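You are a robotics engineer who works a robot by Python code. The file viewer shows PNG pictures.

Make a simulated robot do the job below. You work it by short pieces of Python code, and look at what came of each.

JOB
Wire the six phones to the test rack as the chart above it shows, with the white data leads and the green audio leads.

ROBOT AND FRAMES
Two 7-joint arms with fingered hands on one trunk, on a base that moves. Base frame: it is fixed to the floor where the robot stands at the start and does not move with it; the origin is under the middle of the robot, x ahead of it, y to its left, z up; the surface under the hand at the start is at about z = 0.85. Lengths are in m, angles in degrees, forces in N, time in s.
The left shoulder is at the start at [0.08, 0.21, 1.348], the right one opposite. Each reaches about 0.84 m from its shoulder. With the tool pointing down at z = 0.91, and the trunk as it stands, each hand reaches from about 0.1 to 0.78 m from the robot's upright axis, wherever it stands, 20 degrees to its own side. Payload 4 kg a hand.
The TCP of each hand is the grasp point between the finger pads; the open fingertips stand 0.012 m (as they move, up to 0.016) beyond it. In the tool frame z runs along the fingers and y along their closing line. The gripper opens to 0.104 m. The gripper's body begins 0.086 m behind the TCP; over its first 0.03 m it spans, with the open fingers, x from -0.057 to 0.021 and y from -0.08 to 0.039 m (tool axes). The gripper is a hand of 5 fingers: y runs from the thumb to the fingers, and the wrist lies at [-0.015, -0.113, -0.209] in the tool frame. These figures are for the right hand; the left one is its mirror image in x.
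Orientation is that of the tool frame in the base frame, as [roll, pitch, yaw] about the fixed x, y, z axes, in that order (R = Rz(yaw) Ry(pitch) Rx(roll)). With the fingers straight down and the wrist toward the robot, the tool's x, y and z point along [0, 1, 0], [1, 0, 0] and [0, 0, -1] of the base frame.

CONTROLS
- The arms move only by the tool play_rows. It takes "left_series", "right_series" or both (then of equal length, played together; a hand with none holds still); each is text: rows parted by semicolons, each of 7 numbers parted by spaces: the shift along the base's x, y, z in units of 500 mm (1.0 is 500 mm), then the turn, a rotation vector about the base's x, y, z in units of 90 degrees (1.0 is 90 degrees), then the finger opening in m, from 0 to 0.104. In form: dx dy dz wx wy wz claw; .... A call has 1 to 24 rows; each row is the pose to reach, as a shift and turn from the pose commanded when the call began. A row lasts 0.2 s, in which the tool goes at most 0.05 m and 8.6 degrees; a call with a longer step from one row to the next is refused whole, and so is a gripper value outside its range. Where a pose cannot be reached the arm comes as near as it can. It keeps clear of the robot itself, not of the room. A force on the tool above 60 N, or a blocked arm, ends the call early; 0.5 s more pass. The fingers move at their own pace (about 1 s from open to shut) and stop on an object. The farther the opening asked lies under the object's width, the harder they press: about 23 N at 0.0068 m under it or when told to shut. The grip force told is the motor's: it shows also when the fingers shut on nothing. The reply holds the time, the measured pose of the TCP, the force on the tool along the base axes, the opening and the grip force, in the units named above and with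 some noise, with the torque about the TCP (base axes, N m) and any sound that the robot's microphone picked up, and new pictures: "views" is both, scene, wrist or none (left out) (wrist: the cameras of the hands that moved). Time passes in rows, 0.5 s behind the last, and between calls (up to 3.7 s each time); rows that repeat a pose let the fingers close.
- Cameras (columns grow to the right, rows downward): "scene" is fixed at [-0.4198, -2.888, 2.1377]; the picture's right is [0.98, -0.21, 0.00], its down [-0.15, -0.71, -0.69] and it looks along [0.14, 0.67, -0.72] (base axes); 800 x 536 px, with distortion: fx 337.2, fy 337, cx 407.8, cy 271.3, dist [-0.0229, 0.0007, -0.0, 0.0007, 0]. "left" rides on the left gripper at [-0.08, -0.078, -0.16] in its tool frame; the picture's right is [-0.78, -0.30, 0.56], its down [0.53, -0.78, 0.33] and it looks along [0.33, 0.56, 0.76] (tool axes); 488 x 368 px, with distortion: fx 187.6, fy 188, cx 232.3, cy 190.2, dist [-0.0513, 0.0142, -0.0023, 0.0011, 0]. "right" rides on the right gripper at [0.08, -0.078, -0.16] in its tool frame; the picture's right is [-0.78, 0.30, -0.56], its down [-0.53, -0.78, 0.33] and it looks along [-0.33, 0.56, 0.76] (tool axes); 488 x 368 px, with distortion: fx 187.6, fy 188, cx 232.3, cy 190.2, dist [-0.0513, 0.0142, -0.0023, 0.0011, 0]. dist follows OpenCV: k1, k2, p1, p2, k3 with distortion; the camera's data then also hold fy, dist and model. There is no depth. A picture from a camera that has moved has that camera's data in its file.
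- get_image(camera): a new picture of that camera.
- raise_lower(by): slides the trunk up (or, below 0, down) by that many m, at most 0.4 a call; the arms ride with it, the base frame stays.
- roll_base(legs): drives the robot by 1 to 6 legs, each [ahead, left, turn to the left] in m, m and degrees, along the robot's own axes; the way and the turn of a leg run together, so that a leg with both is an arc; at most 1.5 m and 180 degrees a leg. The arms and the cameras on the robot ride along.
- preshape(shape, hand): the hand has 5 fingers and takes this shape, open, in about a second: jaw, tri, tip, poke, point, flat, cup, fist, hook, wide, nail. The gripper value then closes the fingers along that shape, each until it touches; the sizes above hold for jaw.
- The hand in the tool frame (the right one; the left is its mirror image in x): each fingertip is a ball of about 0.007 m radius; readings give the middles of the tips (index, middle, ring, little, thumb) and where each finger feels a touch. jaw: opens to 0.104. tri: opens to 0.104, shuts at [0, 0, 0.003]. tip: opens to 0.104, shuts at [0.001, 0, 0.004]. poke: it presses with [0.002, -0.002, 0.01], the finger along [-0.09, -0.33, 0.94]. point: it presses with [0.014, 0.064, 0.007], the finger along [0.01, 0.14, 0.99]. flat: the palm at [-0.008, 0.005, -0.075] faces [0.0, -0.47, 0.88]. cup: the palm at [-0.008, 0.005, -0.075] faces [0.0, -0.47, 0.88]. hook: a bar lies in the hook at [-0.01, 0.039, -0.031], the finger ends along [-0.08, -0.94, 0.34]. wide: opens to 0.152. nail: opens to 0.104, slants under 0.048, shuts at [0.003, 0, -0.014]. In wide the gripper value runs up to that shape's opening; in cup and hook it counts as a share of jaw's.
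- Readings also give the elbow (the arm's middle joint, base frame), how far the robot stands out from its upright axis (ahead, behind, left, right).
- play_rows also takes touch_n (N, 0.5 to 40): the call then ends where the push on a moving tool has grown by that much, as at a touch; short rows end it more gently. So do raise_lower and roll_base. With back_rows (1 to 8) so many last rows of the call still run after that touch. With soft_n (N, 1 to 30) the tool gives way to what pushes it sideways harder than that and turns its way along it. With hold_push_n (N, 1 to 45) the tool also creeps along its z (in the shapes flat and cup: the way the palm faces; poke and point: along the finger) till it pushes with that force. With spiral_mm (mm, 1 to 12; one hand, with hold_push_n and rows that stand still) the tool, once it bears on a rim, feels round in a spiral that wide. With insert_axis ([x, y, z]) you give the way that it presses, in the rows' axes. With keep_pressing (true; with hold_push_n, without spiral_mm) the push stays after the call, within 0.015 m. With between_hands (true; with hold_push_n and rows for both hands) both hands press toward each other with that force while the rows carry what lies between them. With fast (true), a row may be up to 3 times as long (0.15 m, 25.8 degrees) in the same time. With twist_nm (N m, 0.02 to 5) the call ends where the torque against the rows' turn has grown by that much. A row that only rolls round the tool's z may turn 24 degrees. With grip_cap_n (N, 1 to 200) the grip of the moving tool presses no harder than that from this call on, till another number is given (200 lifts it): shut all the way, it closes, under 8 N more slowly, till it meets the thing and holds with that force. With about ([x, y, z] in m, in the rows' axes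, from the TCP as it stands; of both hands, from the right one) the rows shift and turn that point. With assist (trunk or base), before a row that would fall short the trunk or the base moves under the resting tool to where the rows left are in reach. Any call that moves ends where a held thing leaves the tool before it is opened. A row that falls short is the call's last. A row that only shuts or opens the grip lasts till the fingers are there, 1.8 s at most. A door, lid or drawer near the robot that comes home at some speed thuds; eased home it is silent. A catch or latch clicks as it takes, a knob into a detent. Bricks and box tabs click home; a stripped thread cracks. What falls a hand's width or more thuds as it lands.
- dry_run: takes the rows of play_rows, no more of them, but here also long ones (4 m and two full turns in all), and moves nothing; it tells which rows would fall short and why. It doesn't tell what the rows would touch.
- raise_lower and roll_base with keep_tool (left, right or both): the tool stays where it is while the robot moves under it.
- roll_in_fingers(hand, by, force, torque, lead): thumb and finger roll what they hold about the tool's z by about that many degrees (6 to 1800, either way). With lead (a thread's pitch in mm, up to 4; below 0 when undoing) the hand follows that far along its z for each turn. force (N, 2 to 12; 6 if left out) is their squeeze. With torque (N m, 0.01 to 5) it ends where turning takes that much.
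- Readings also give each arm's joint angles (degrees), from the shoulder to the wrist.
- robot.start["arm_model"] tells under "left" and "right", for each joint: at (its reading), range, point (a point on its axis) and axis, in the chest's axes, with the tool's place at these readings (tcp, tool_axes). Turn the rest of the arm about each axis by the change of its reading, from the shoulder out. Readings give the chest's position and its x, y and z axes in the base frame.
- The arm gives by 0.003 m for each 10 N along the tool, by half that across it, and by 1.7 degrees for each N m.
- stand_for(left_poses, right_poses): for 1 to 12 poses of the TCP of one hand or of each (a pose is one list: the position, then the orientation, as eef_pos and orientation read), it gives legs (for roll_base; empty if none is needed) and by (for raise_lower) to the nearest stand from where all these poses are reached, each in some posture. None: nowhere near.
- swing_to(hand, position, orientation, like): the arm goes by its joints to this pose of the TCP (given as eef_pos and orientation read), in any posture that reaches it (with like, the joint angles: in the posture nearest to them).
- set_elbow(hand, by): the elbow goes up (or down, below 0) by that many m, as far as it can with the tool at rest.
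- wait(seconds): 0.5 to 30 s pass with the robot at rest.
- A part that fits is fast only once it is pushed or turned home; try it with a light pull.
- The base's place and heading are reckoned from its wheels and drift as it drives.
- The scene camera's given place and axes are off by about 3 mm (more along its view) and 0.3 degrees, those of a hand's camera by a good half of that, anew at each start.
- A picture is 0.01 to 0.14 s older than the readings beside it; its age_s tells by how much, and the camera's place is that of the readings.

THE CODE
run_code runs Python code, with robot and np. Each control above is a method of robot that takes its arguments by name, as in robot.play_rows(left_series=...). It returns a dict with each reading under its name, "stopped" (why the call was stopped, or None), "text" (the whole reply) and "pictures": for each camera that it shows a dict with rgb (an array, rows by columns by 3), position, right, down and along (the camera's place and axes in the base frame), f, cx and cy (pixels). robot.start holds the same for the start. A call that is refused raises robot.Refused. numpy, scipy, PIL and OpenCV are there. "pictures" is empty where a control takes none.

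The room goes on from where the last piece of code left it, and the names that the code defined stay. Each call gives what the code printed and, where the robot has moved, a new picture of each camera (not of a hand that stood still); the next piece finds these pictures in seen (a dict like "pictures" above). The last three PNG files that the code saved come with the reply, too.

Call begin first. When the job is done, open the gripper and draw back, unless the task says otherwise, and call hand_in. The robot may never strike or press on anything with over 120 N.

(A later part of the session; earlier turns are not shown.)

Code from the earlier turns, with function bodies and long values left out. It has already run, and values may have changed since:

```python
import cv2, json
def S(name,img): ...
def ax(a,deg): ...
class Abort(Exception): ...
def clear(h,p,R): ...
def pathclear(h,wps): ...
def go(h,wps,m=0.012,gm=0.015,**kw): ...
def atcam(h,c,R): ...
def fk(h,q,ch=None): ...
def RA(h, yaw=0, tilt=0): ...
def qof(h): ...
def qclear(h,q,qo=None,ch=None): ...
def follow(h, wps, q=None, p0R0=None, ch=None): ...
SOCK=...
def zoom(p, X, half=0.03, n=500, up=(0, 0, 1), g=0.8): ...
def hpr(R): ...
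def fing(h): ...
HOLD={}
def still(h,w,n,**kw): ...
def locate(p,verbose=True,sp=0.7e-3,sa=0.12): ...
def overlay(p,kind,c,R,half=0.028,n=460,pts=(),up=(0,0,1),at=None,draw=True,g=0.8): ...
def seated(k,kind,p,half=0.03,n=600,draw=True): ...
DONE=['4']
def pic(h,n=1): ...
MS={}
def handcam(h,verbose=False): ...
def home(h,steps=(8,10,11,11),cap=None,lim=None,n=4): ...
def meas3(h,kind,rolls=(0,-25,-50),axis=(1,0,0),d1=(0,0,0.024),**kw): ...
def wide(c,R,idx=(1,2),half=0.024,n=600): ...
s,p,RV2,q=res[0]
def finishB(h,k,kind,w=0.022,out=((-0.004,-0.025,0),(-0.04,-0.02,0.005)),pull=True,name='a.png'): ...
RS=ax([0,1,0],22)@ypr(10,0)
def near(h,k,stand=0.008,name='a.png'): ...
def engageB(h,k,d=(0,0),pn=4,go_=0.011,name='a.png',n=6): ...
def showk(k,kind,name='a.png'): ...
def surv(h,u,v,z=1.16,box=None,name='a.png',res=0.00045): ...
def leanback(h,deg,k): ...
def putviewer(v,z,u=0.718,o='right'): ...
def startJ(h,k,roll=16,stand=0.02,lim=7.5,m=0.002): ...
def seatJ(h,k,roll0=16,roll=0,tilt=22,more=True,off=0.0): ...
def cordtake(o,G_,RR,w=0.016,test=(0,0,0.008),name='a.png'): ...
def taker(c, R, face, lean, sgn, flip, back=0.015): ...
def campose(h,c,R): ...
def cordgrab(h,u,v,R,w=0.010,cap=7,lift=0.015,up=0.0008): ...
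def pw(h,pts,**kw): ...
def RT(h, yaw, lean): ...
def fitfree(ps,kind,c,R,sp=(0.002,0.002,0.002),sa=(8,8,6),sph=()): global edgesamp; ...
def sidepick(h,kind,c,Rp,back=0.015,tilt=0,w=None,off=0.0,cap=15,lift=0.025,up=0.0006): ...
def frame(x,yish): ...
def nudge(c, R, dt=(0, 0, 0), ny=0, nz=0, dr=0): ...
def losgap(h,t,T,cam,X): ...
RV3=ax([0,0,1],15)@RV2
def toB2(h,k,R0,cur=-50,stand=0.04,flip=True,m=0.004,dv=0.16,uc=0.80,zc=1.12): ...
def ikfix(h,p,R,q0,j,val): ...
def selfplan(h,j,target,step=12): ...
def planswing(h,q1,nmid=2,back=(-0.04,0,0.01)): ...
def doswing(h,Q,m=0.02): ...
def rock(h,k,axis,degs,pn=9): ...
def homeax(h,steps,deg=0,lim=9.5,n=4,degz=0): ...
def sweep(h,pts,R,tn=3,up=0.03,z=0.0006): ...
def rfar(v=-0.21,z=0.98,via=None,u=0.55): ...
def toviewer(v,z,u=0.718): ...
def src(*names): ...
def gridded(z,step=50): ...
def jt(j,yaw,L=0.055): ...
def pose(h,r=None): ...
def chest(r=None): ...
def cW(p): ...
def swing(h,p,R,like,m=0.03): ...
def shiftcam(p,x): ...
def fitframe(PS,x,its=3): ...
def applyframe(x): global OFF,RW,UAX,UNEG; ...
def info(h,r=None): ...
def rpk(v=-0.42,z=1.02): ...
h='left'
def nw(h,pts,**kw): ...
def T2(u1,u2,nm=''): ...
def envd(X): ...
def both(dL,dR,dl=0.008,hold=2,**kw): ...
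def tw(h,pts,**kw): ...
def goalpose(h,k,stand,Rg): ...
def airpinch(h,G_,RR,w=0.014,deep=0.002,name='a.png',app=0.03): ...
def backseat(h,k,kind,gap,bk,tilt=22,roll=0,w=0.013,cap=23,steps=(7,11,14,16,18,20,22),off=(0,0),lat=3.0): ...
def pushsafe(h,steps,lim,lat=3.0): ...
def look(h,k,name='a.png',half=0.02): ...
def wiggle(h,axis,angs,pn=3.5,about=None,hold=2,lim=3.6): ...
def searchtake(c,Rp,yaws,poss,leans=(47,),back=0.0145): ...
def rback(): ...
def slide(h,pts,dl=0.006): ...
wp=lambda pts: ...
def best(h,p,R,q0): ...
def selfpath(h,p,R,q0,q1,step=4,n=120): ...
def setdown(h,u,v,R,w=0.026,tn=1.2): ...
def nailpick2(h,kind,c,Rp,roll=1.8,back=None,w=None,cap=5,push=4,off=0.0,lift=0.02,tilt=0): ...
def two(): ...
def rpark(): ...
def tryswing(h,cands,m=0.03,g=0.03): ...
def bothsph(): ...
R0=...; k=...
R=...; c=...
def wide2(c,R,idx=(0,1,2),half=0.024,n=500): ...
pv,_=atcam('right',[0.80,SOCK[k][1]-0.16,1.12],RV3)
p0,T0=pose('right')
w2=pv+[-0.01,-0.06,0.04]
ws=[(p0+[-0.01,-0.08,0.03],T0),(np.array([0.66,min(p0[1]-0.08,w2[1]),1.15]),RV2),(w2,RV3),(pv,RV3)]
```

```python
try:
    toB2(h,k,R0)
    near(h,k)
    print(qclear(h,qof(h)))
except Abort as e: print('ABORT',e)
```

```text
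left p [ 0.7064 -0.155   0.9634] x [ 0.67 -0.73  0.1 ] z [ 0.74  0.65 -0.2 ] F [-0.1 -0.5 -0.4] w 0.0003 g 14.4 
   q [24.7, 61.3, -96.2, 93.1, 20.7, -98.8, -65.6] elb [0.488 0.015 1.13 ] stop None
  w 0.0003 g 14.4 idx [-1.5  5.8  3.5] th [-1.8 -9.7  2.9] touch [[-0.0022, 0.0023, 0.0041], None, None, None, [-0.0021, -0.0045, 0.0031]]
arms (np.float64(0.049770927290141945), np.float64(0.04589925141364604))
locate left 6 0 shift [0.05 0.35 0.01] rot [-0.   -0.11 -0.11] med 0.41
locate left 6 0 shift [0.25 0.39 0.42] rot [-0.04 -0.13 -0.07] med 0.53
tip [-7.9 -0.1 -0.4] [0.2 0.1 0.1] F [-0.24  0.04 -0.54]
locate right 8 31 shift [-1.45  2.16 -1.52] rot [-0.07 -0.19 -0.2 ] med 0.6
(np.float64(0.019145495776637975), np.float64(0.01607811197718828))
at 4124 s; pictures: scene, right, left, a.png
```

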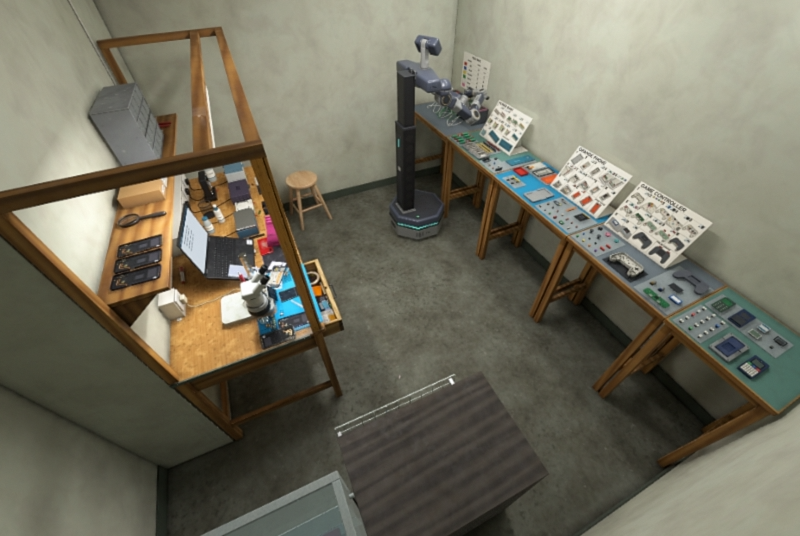

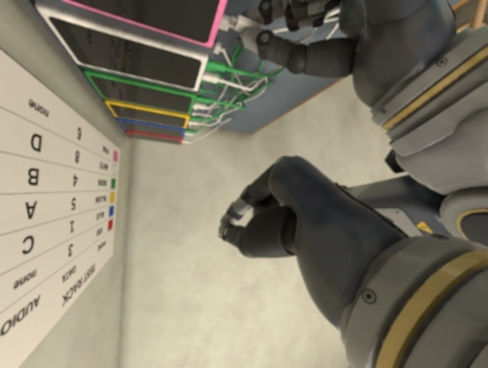

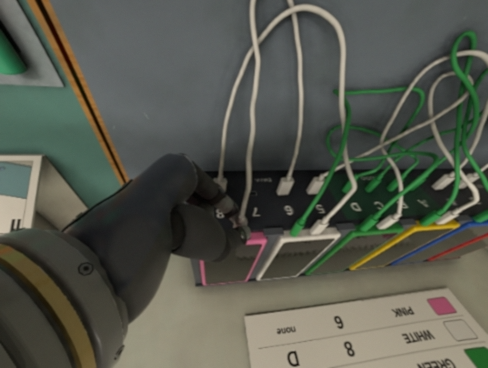

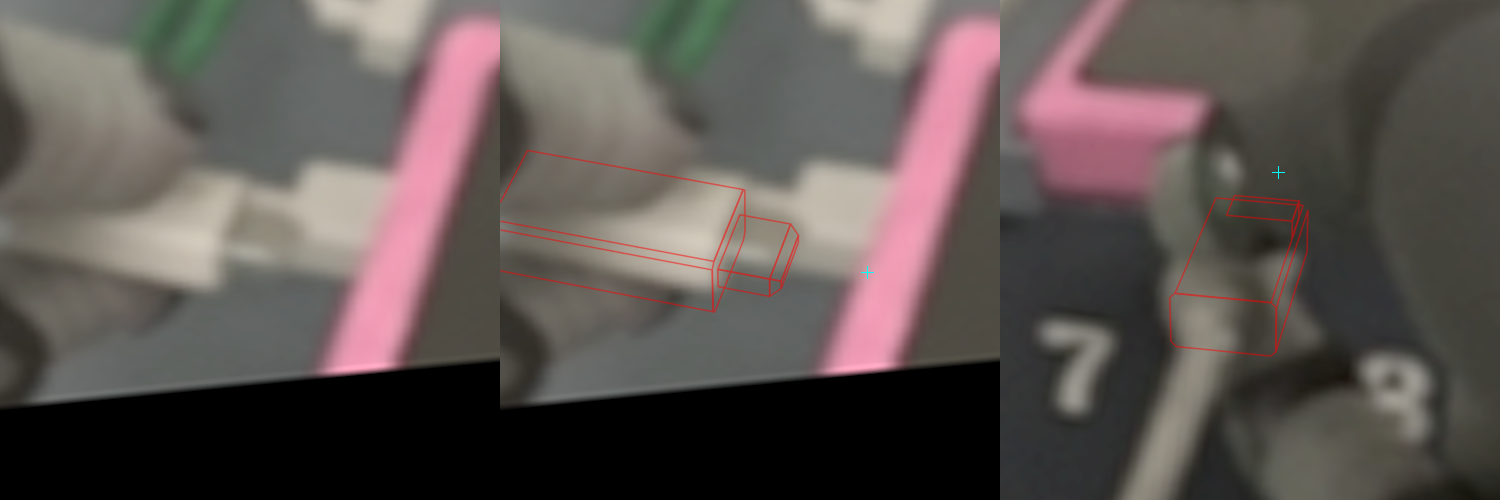

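```python
b0=pic('right',4); b=locate(b0)
a,t1,T1=handcam(h,True); kind,cl,Rl=HOLD[h]
rows=[]
for p in (b0,b):
    rows.append(np.hstack([seated('Awhite','J',p,half=0.025,n=380),seated('Dwhite','C',p,half=0.025,n=380),seated('6','A',p,half=0.025,n=380),overlay(p,'C',t1+T1@cl,T1@Rl,0.025,380,g=0.7,pts=[SOCK[k]],at=SOCK[k]-[0.012,0,0])]))
S('a.png',np.vstack(rows)); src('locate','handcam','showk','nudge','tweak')
```

```text
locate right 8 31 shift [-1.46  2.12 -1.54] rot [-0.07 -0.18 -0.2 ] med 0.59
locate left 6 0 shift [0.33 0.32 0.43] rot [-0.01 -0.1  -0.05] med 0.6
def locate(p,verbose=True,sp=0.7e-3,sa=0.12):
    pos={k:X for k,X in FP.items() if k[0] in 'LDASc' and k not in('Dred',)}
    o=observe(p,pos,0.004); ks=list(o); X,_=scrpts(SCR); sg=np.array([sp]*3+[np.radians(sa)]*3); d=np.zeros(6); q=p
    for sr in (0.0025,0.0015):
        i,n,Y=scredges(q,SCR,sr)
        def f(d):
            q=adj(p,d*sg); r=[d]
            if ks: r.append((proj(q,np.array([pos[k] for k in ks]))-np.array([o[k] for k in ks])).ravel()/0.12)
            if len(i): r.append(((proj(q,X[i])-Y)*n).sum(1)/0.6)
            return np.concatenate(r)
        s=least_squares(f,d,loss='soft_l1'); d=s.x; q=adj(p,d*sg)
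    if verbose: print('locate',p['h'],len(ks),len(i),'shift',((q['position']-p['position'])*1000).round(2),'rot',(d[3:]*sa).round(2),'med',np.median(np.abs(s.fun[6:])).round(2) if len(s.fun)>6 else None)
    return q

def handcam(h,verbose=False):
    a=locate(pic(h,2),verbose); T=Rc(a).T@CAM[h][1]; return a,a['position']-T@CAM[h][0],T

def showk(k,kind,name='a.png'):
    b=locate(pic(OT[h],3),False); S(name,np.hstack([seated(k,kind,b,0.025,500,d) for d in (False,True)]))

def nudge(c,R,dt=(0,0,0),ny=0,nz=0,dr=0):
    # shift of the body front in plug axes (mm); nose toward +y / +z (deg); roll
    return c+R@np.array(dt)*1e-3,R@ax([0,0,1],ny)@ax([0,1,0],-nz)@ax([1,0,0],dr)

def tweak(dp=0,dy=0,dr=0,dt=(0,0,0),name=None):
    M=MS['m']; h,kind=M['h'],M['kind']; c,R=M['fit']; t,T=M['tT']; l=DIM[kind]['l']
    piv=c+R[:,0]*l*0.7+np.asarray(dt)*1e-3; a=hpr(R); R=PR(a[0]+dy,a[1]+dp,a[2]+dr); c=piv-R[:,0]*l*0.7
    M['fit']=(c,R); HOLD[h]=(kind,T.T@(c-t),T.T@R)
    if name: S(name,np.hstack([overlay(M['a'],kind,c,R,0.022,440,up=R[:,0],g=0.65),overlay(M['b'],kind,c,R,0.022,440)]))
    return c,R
at 4124 s; pictures: a.png
```

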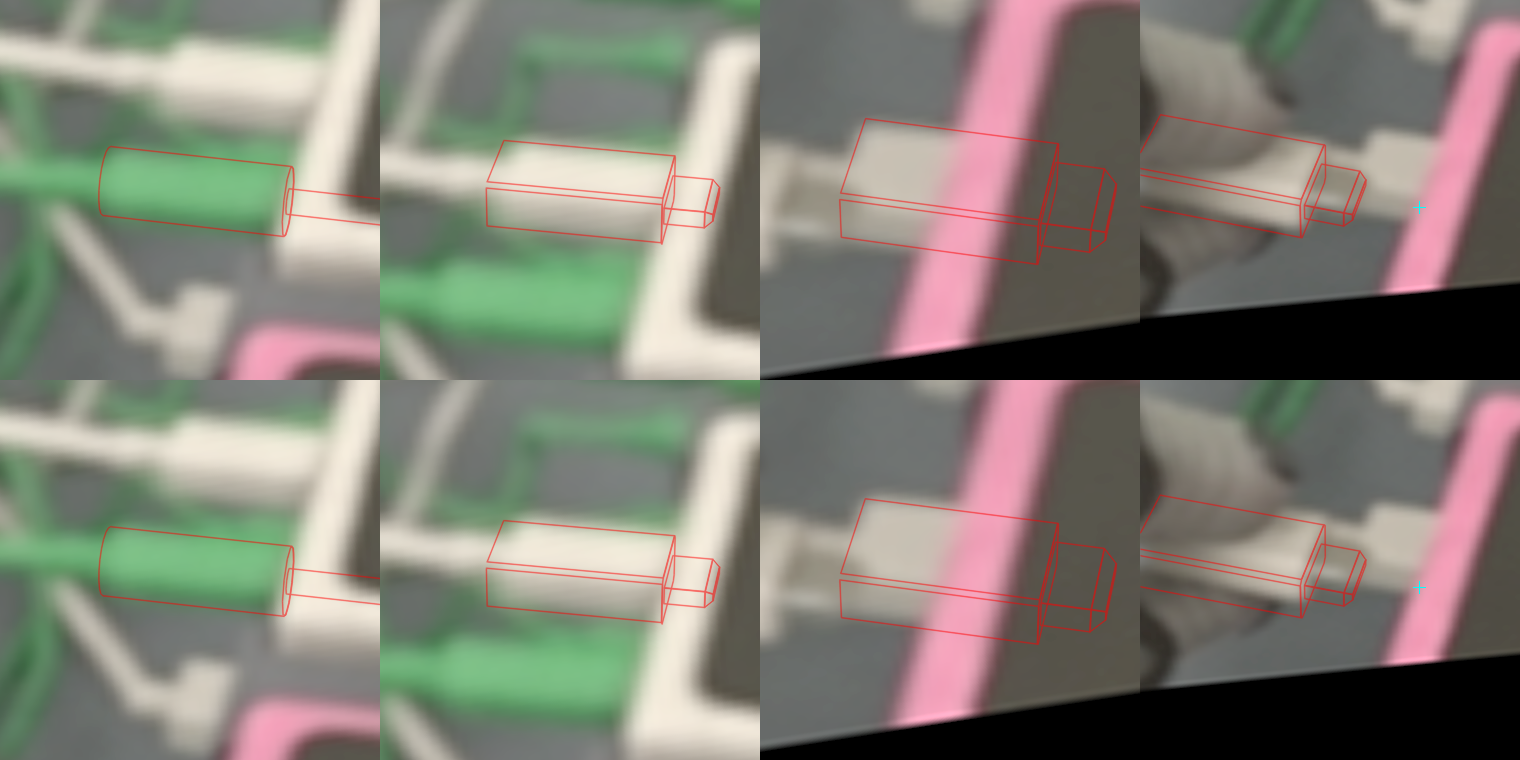

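```python
try:
    D=engageB(h,k,d=(0,0.0001))
except Abort as e: print('ABORT',e)
```

```text
before [-5.   0.2 -1. ]
STOPPED stopped in row 11 (left hand): the force on the tool changed by as much as was asked; the commanded pose now lies on the row's line, as far along as the tool got
touch [ 1.6  0.8 -1. ] {}
push [ 1.5  0.4 -0.4] [-3.   0.2 -0.5] {}
  w 0.0003 g 14.5 idx [-1.5  5.8  3.5] th [-0.9 -9.1  3.2] touch [[-0.0008, 0.0021, 0.0035], None, None, None, [-0.0007, -0.0053, 0.0031]]
at 4129 s; pictures: scene, left, a.png
```

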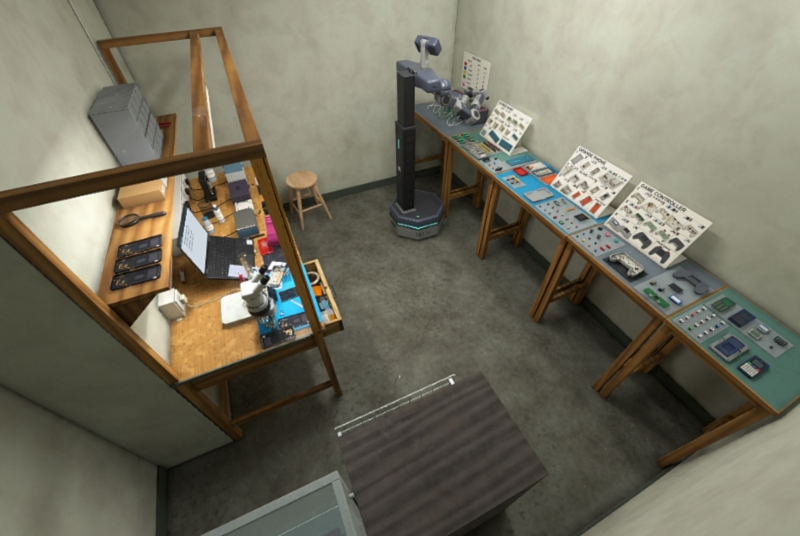

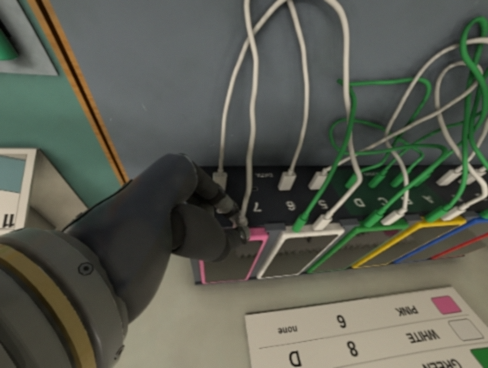

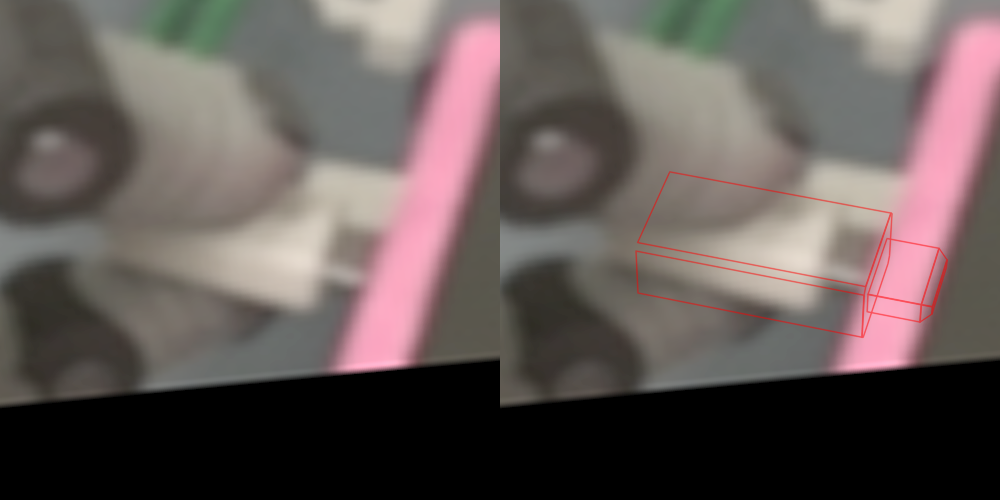

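```python
ok=home(h,steps=(6,8,10,12,14),cap=23,lim=9); print(ok); showk(k,'C')
```

```text
w 0.0 g 22.5 idx [-0.8  5.7  4.1] th [-1.6 -9.2  2. ] touch [[-0.0007, 0.0033, 0.0043], None, None, None, [-0.0003, -0.0033, 0.0032]]
6 None [ 1.7  0.3 -0.5] [-4.4  0.1 -0.1] {}
8 None [ 3.   0.4 -0.7] [-6.5  0.1  0.1] {}
10 None [ 4.1  0.1 -1.2] [-8.2  0.4  0.3] {}
12 None [ 4.4 -0.4 -1.2] [-10.5   0.3   0.4] {}
14 None [ 7.9  0.1 -1.3] [-9.7  0.3  0.7] {'heard': 'snap'}
  w 0.0 g 23.6 idx [-2.2  7.6  4.8] th [-1.3 -8.5  1.7] touch [[-0.0011, 0.0033, 0.0046], None, None, None, [-0.0002, -0.0028, 0.0036]]
True
at 4135 s; pictures: scene, left, a.png
```

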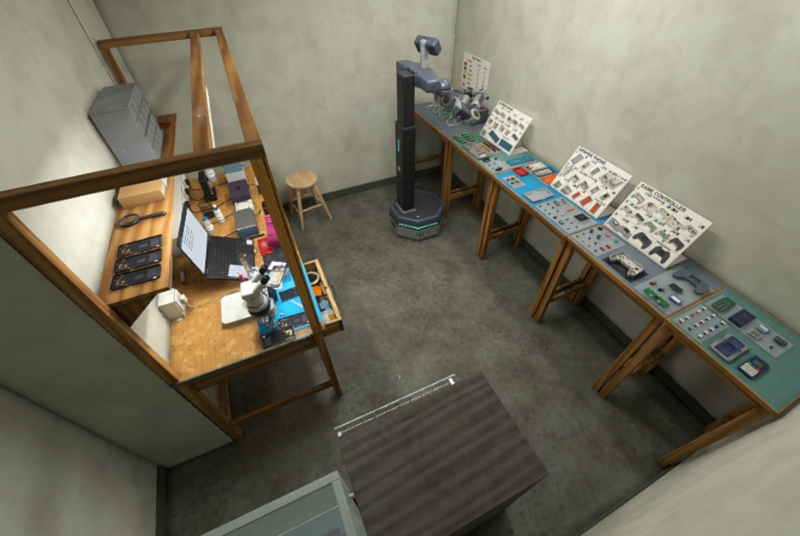

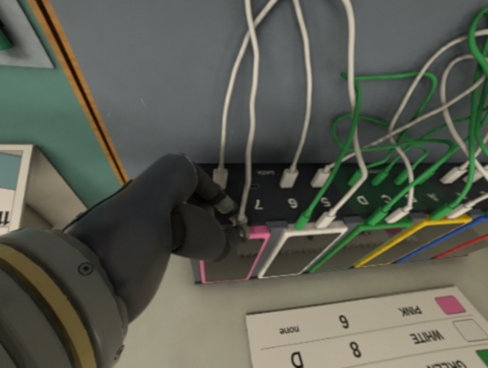

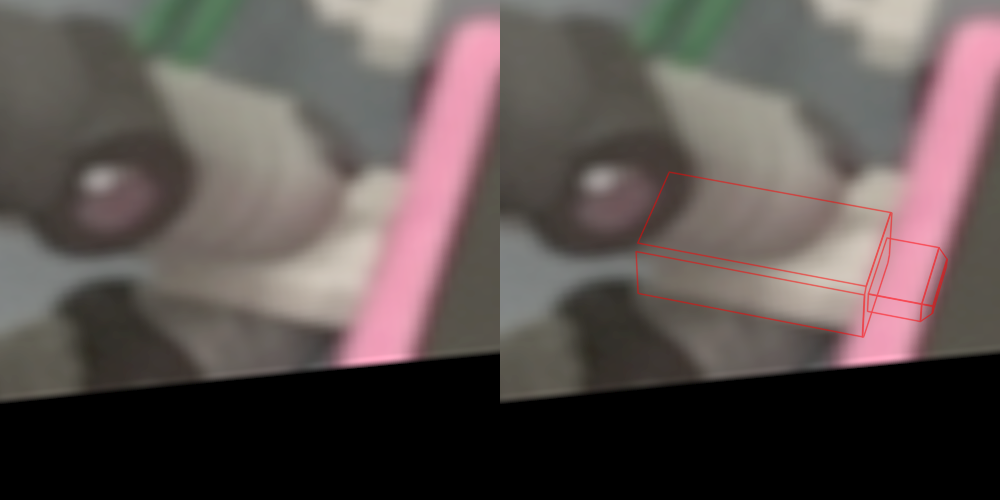

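```python
try:
    finishB(h,k,'C'); DONE.append(k); print(len(DONE)); info(h); print(qclear(h,qof(h)))
except Abort as e: print('ABORT',e)
```

```text
pull [-2.6  1.2  1. ] [ 0.1  0.6 -0.2] {}
{}
  w 0.0225 g 0.1 idx [ 0.1 17.9  4.1] th [ -0.1 -18.8   2.9] touch None
20
left p [ 0.7057 -0.2002  0.968 ] x [ 0.67 -0.73  0.09] z [ 0.74  0.65 -0.19] F [ 0.1  0.2 -0.2] w 0.0225 g 0.0 
   q [14.9, 61.0, -92.2, 88.2, 21.1, -102.2, -63.8] elb [ 0.505 -0.029  1.125] stop None
(np.float64(0.05329487044757671), np.float64(0.025959029560511042))
at 4141 s; pictures: scene, left, a.png
```

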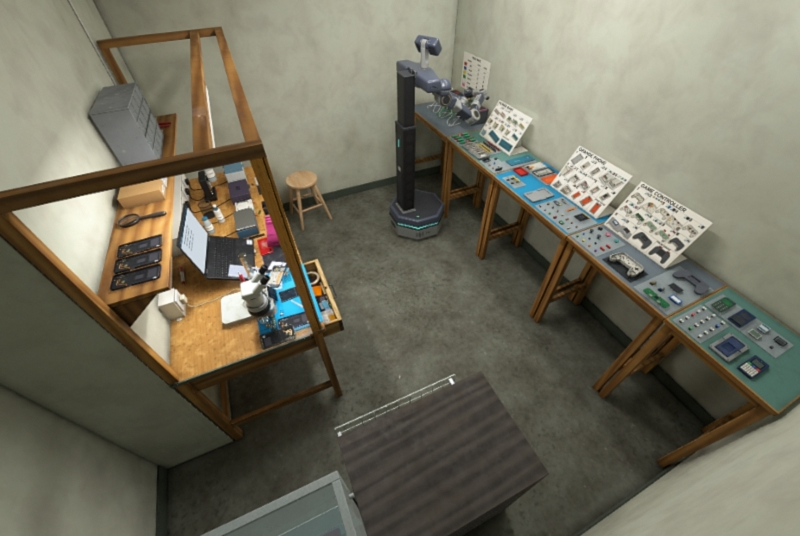

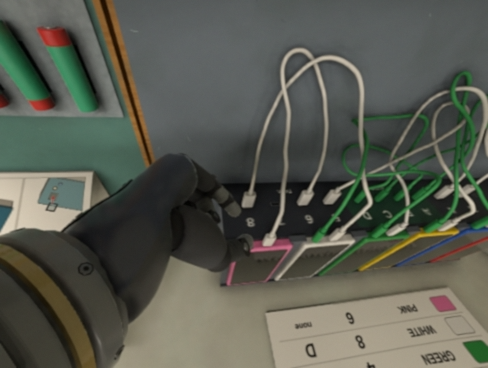

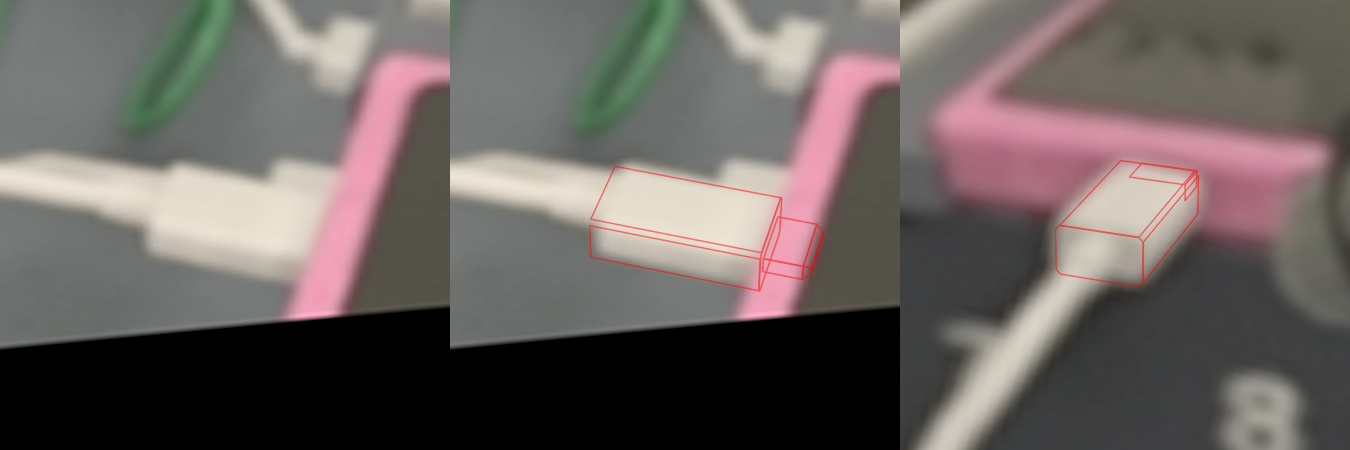

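```python
try:
    p0,T0=pose(h)
    w=[(p0+[-0.06,-0.005,0.015],T0),(np.array([0.61,-0.17,1.03]),ax([1,0,0],50)@R0),(np.array([0.60,-0.06,1.07]),ax([1,0,0],10)@R0)]
    for i in range(1,4):
        q,mm=follow(h,w[:i]); print(q.round(0),round(mm),np.round(qclear(h,q),3))
    print(pathclear(h,w))
    go(h,w,m=0.01,gm=0.01,chunk=6,dl=0.02,da=6); info(h); print(qclear(h,qof(h)))
    p0,T0=pose('right'); w2=p0+[-0.01,-0.06,0.04]
    ws=[(w2,RV3),(np.array([0.66,-0.27,1.19]),RV2),(np.array([0.55,-0.44,1.10]),RA('right',100,35))]
    for i in range(1,4):
        q,mm=follow('right',ws[:i]); print(q.round(0),round(mm),np.round(qclear('right',q),3))
    go('right',ws,m=0.01,gm=0.01,chunk=8); info('right')
except Abort as e: print('ABORT',e)
```

```text
[  16.   59.  -94.   99.   21. -112.  -59.] 3 [0.094 0.054]
[  41.   55.  -87.  126.   25. -103.  -56.] 3 [0.152 0.08 ]
[ 93.  46. -70. 124.  78. -80. -93.] 3 [0.18 0.1 ]
((np.float64(0.065), np.int64(1), 'rack'), np.float64(0.061))
left p [ 0.5992 -0.0592  1.0706] x [ 0.68 -0.13  0.72] z [ 0.73  0.12 -0.67] F [-0.4  0.8  0.4] w 0.0225 g 0.1 
   q [92.7, 43.5, -69.2, 124.8, 77.0, -82.1, -93.2] elb [0.229 0.083 1.047] stop None
(np.float64(0.1833457532825207), np.float64(0.1018836724719312))
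[ 13.  60. -51.  69. 111. -63. 148.] 24 [0.063 0.148]
[ 38.  45. -63. 105.  91. -53. 171.] 1 [0.121 0.169]
[ 75.  54. -73. 131.  72. -75.  46.] 1 [0.206 0.317]
right p [ 0.5505 -0.4388  1.0996] x [-0.14  0.81  0.57] z [-0.1   0.56 -0.82] F [-0.6  0.4  0.3] w 0.0001 g 6.7 
   q [74.3, 53.1, -72.4, 130.8, 71.9, -76.1, 45.8] elb [ 0.298 -0.767  1.086] stop None
at 4155 s; pictures: scene, right, left
```

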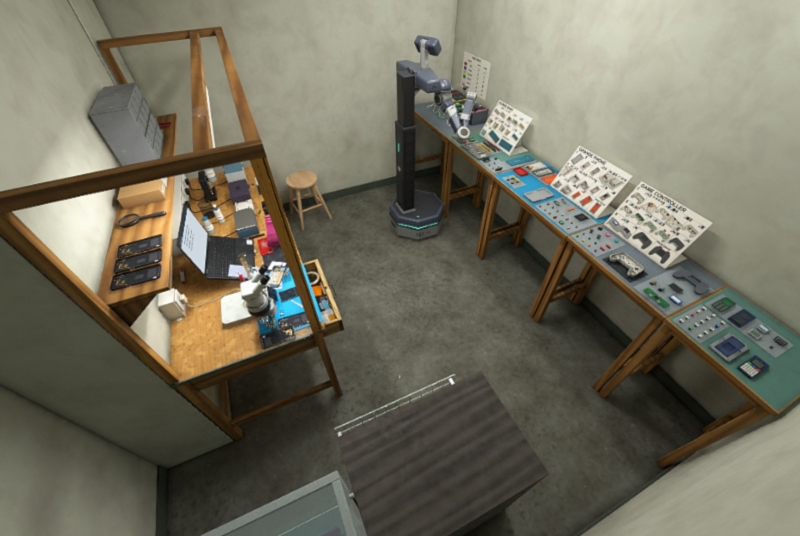

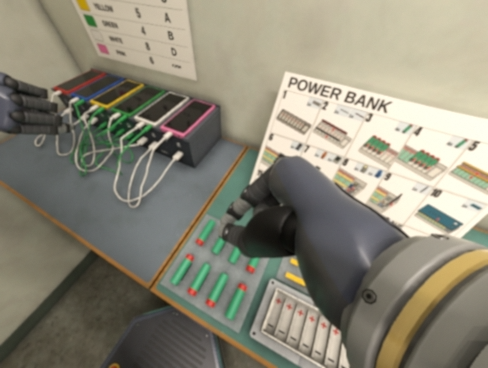

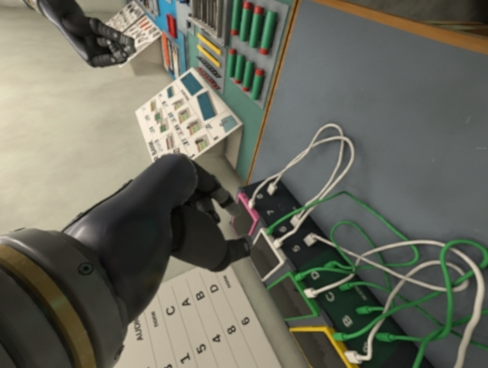

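```python
print({kk:(v*1000).round(0).tolist() for kk,v in SOCK.items()})
ws=[atcam(h,[0.64,v,1.19],RS) for v in (-0.10,0.02,0.14,0.26)]
for i in range(1,5):
    q,mm=follow(h,ws[:i]); print(ws[i-1][0].round(3),q.round(0),round(mm),np.round(qclear(h,q),3),fk(h,q,chest())[2][3].round(2))
```

```text
{'1': [769.0, 332.0, 897.0], '2': [769.0, 287.0, 897.0], '3': [769.0, 242.0, 897.0], '4': [769.0, 197.0, 897.0], 'A': [768.0, 142.0, 897.0], 'B': [768.0, 102.0, 897.0], 'C': [768.0, 62.0, 898.0], 'D': [768.0, 22.0, 898.0], '5': [768.0, -33.0, 898.0], '6': [768.0, -78.0, 898.0], '7': [768.0, -124.0, 898.0], '8': [768.0, -169.0, 898.0], 'Dred': [769.0, 324.0, 962.0], 'Ared': [769.0, 297.0, 962.0], 'Dblue': [769.0, 229.0, 962.0], 'Ablue': [769.0, 202.0, 962.0], 'Dyellow': [768.0, 133.0, 962.0], 'Ayellow': [768.0, 106.0, 962.0], 'Dgreen': [768.0, 38.0, 962.0], 'Agreen': [768.0, 11.0, 962.0], 'Dwhite': [768.0, -57.0, 962.0], 'Awhite': [768.0, -84.0, 962.0], 'Dpink': [768.0, -152.0, 962.0], 'Apink': [768.0, -179.0, 962.0]}
[ 0.638 -0.01   1.021] [  54.   54.  -55.   97.   41. -110.   24.] 5 [0.097 0.315] [0.38 0.08 1.09]
[0.638 0.11  1.021] [  64.   59.  -51.   84.   44. -104.    5.] 5 [0.097 0.381] [0.35 0.11 1.1 ]
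[0.638 0.23  1.021] [ 67.  66. -48.  62.  47. -95. -13.] 5 [0.097 0.385] [0.35 0.14 1.14]
[0.638 0.35  1.021] [ 60.  81. -45.  21.  50. -82. -37.] 5 [0.069 0.381] [0.39 0.14 1.21]
at 4155 s; pictures: none, as the robot has not moved
```

```python
SV=[]
try:
    for v in (-0.10,0.02,0.13,0.235):
        go(h,[atcam(h,[0.64,v,1.19],RS)],m=0.02,gm=0.02,chunk=6,hold=2)
        SV.append(locate(pic(h,4)))
    info(h)
except Abort as e: print('ABORT',e)
def kindof(kk): return 'A' if kk.isdigit() else 'C' if (kk[0]=='D' and len(kk)>1) else 'J'
def tile(kk,p,n=300):
    im=seated(kk,kindof(kk),p,half=0.026,n=n).copy(); cv2.putText(im,kk,(5,20),0,0.7,(255,255,0),2); return im
def nearest(kk,L,off=0.03): return min(L,key=lambda p:abs(p['position'][1]-SOCK[kk][1]+off))
ph=['Dred','Dblue','Ablue','Dyellow','Ayellow','Dgreen','Agreen','Dwhite','Awhite','Dpink']; rk=['1','3','4','A','B','C','D','5','6','8']
S('a.png',np.vstack([np.hstack([tile(kk,nearest(kk,SV)) for kk in ph[i:i+5]]) for i in (0,5)]))
S('b.png',np.vstack([np.hstack([tile(kk,nearest(kk,SV)) for kk in rk[i:i+5]]) for i in (0,5)]))
S('c.png',np.hstack([zoom(SV[2],[0.69,0.19,0.9],0.19,800)['rgb'],zoom(SV[0],[0.69,-0.03,0.9],0.19,800)['rgb']]))
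```

```text
locate left 3 53 shift [-0.03 -0.14  0.53] rot [ 0.04 -0.03  0.01] med 0.27
locate left 2 53 shift [-0.34 -0.28  1.26] rot [ 0.02 -0.08  0.03] med 0.31
locate left 2 52 shift [0.44 0.72 1.57] rot [-0.01 -0.07 -0.03] med 0.33
locate left 2 51 shift [-0.15  0.09  0.75] rot [-0.   -0.04  0.05] med 0.24
left p [0.6392 0.3255 1.023 ] x [-0.17  0.98  0.06] z [-0.37 -0.01 -0.93] F [-0.   0.4  0.1] w 0.0225 g 0.1 
   q [65.5, 77.6, -51.7, 35.7, 55.3, -84.9, -27.9] elb [0.363 0.155 1.195] stop None
at 4164 s; pictures: scene, left, a.png, b.png, c.png
```

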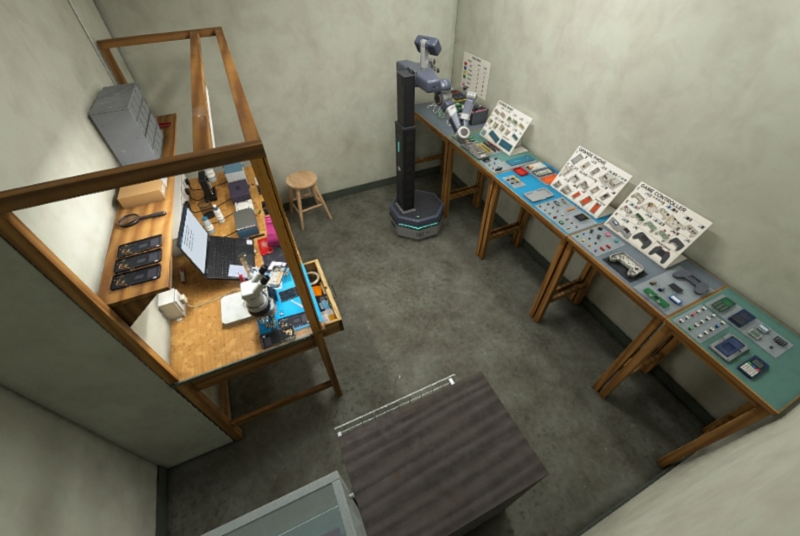

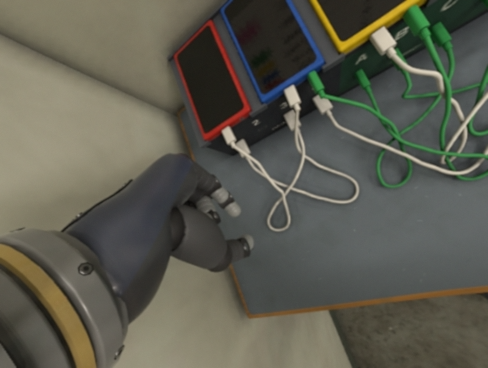

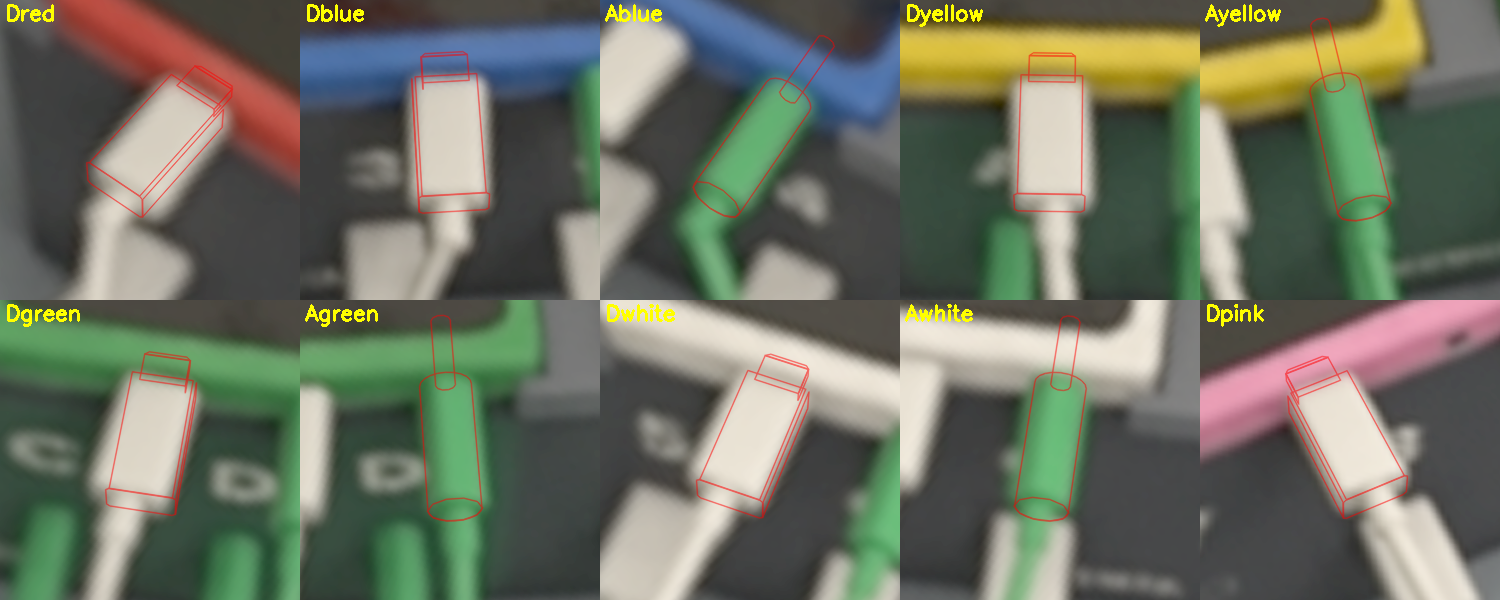

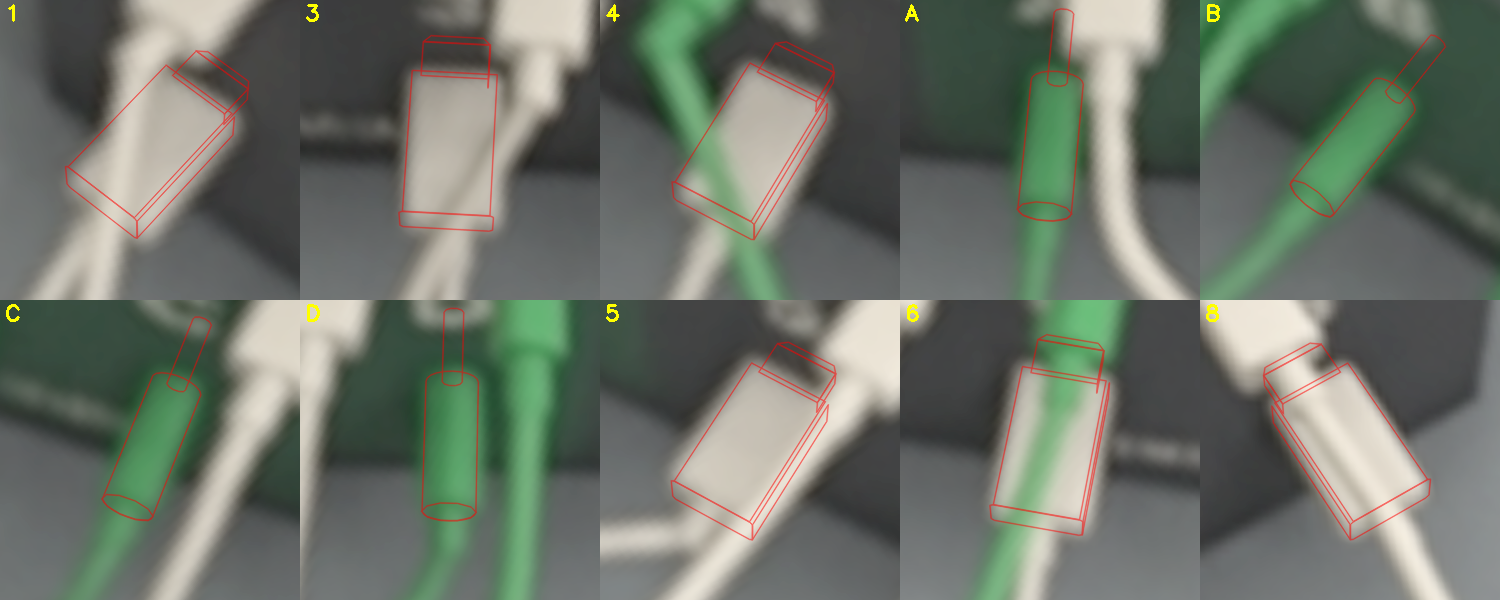

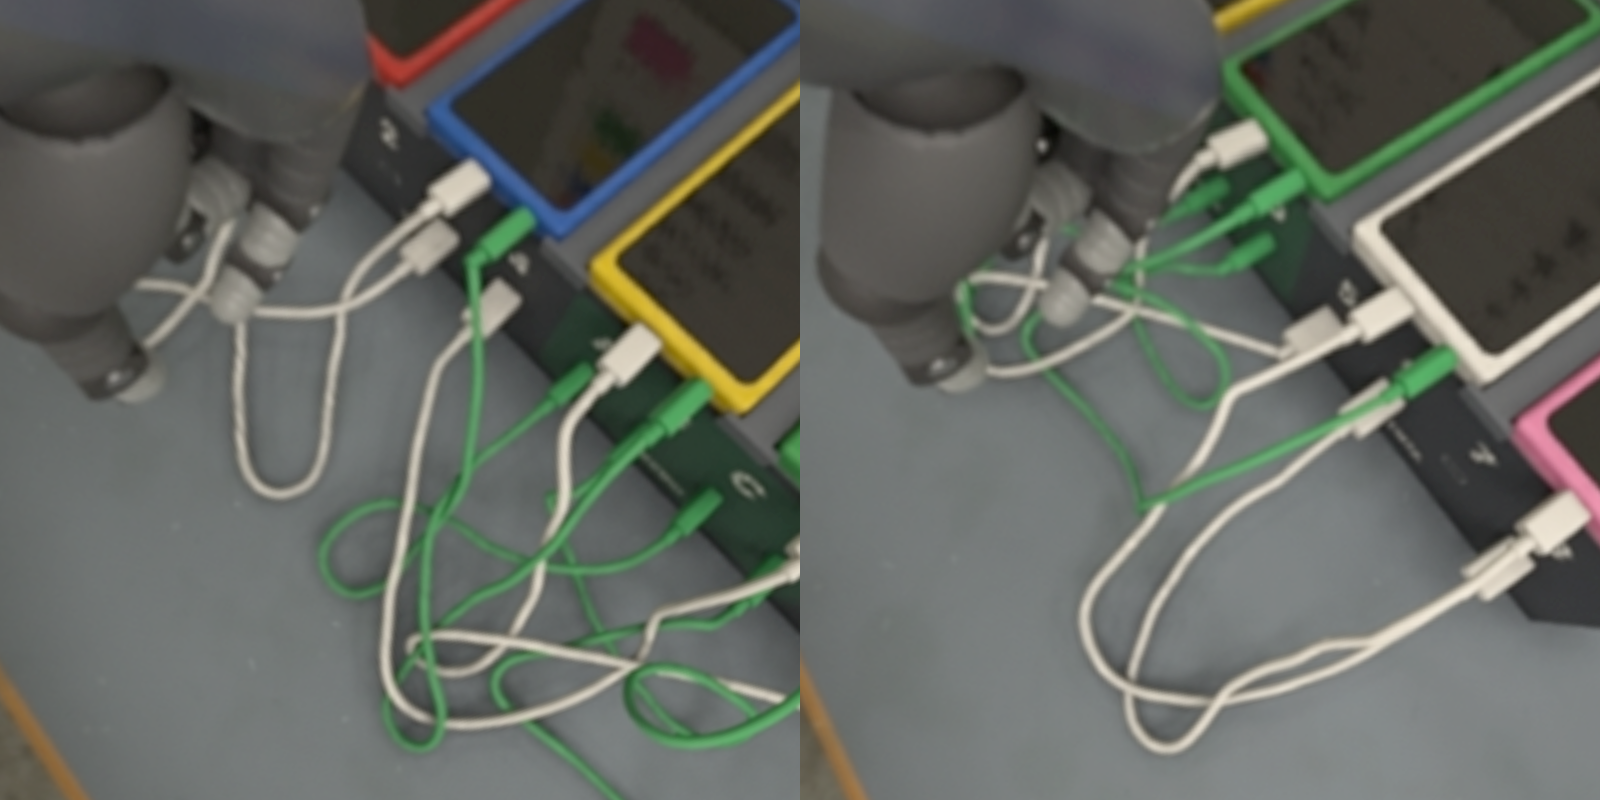

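```python
X0=[0.675,0.10,0.885]
S('a.png',np.hstack([gridded(zoom(SV[i],X0,0.14,800,up=(1,0,0),g=0.7)) for i in (2,3)]))
S('b.png',np.hstack([gridded(zoom(SV[i],X0,0.14,800,up=(1,0,0),g=0.7)) for i in (0,1)]))
```

```text
at 4164 s; pictures: a.png, b.png
```

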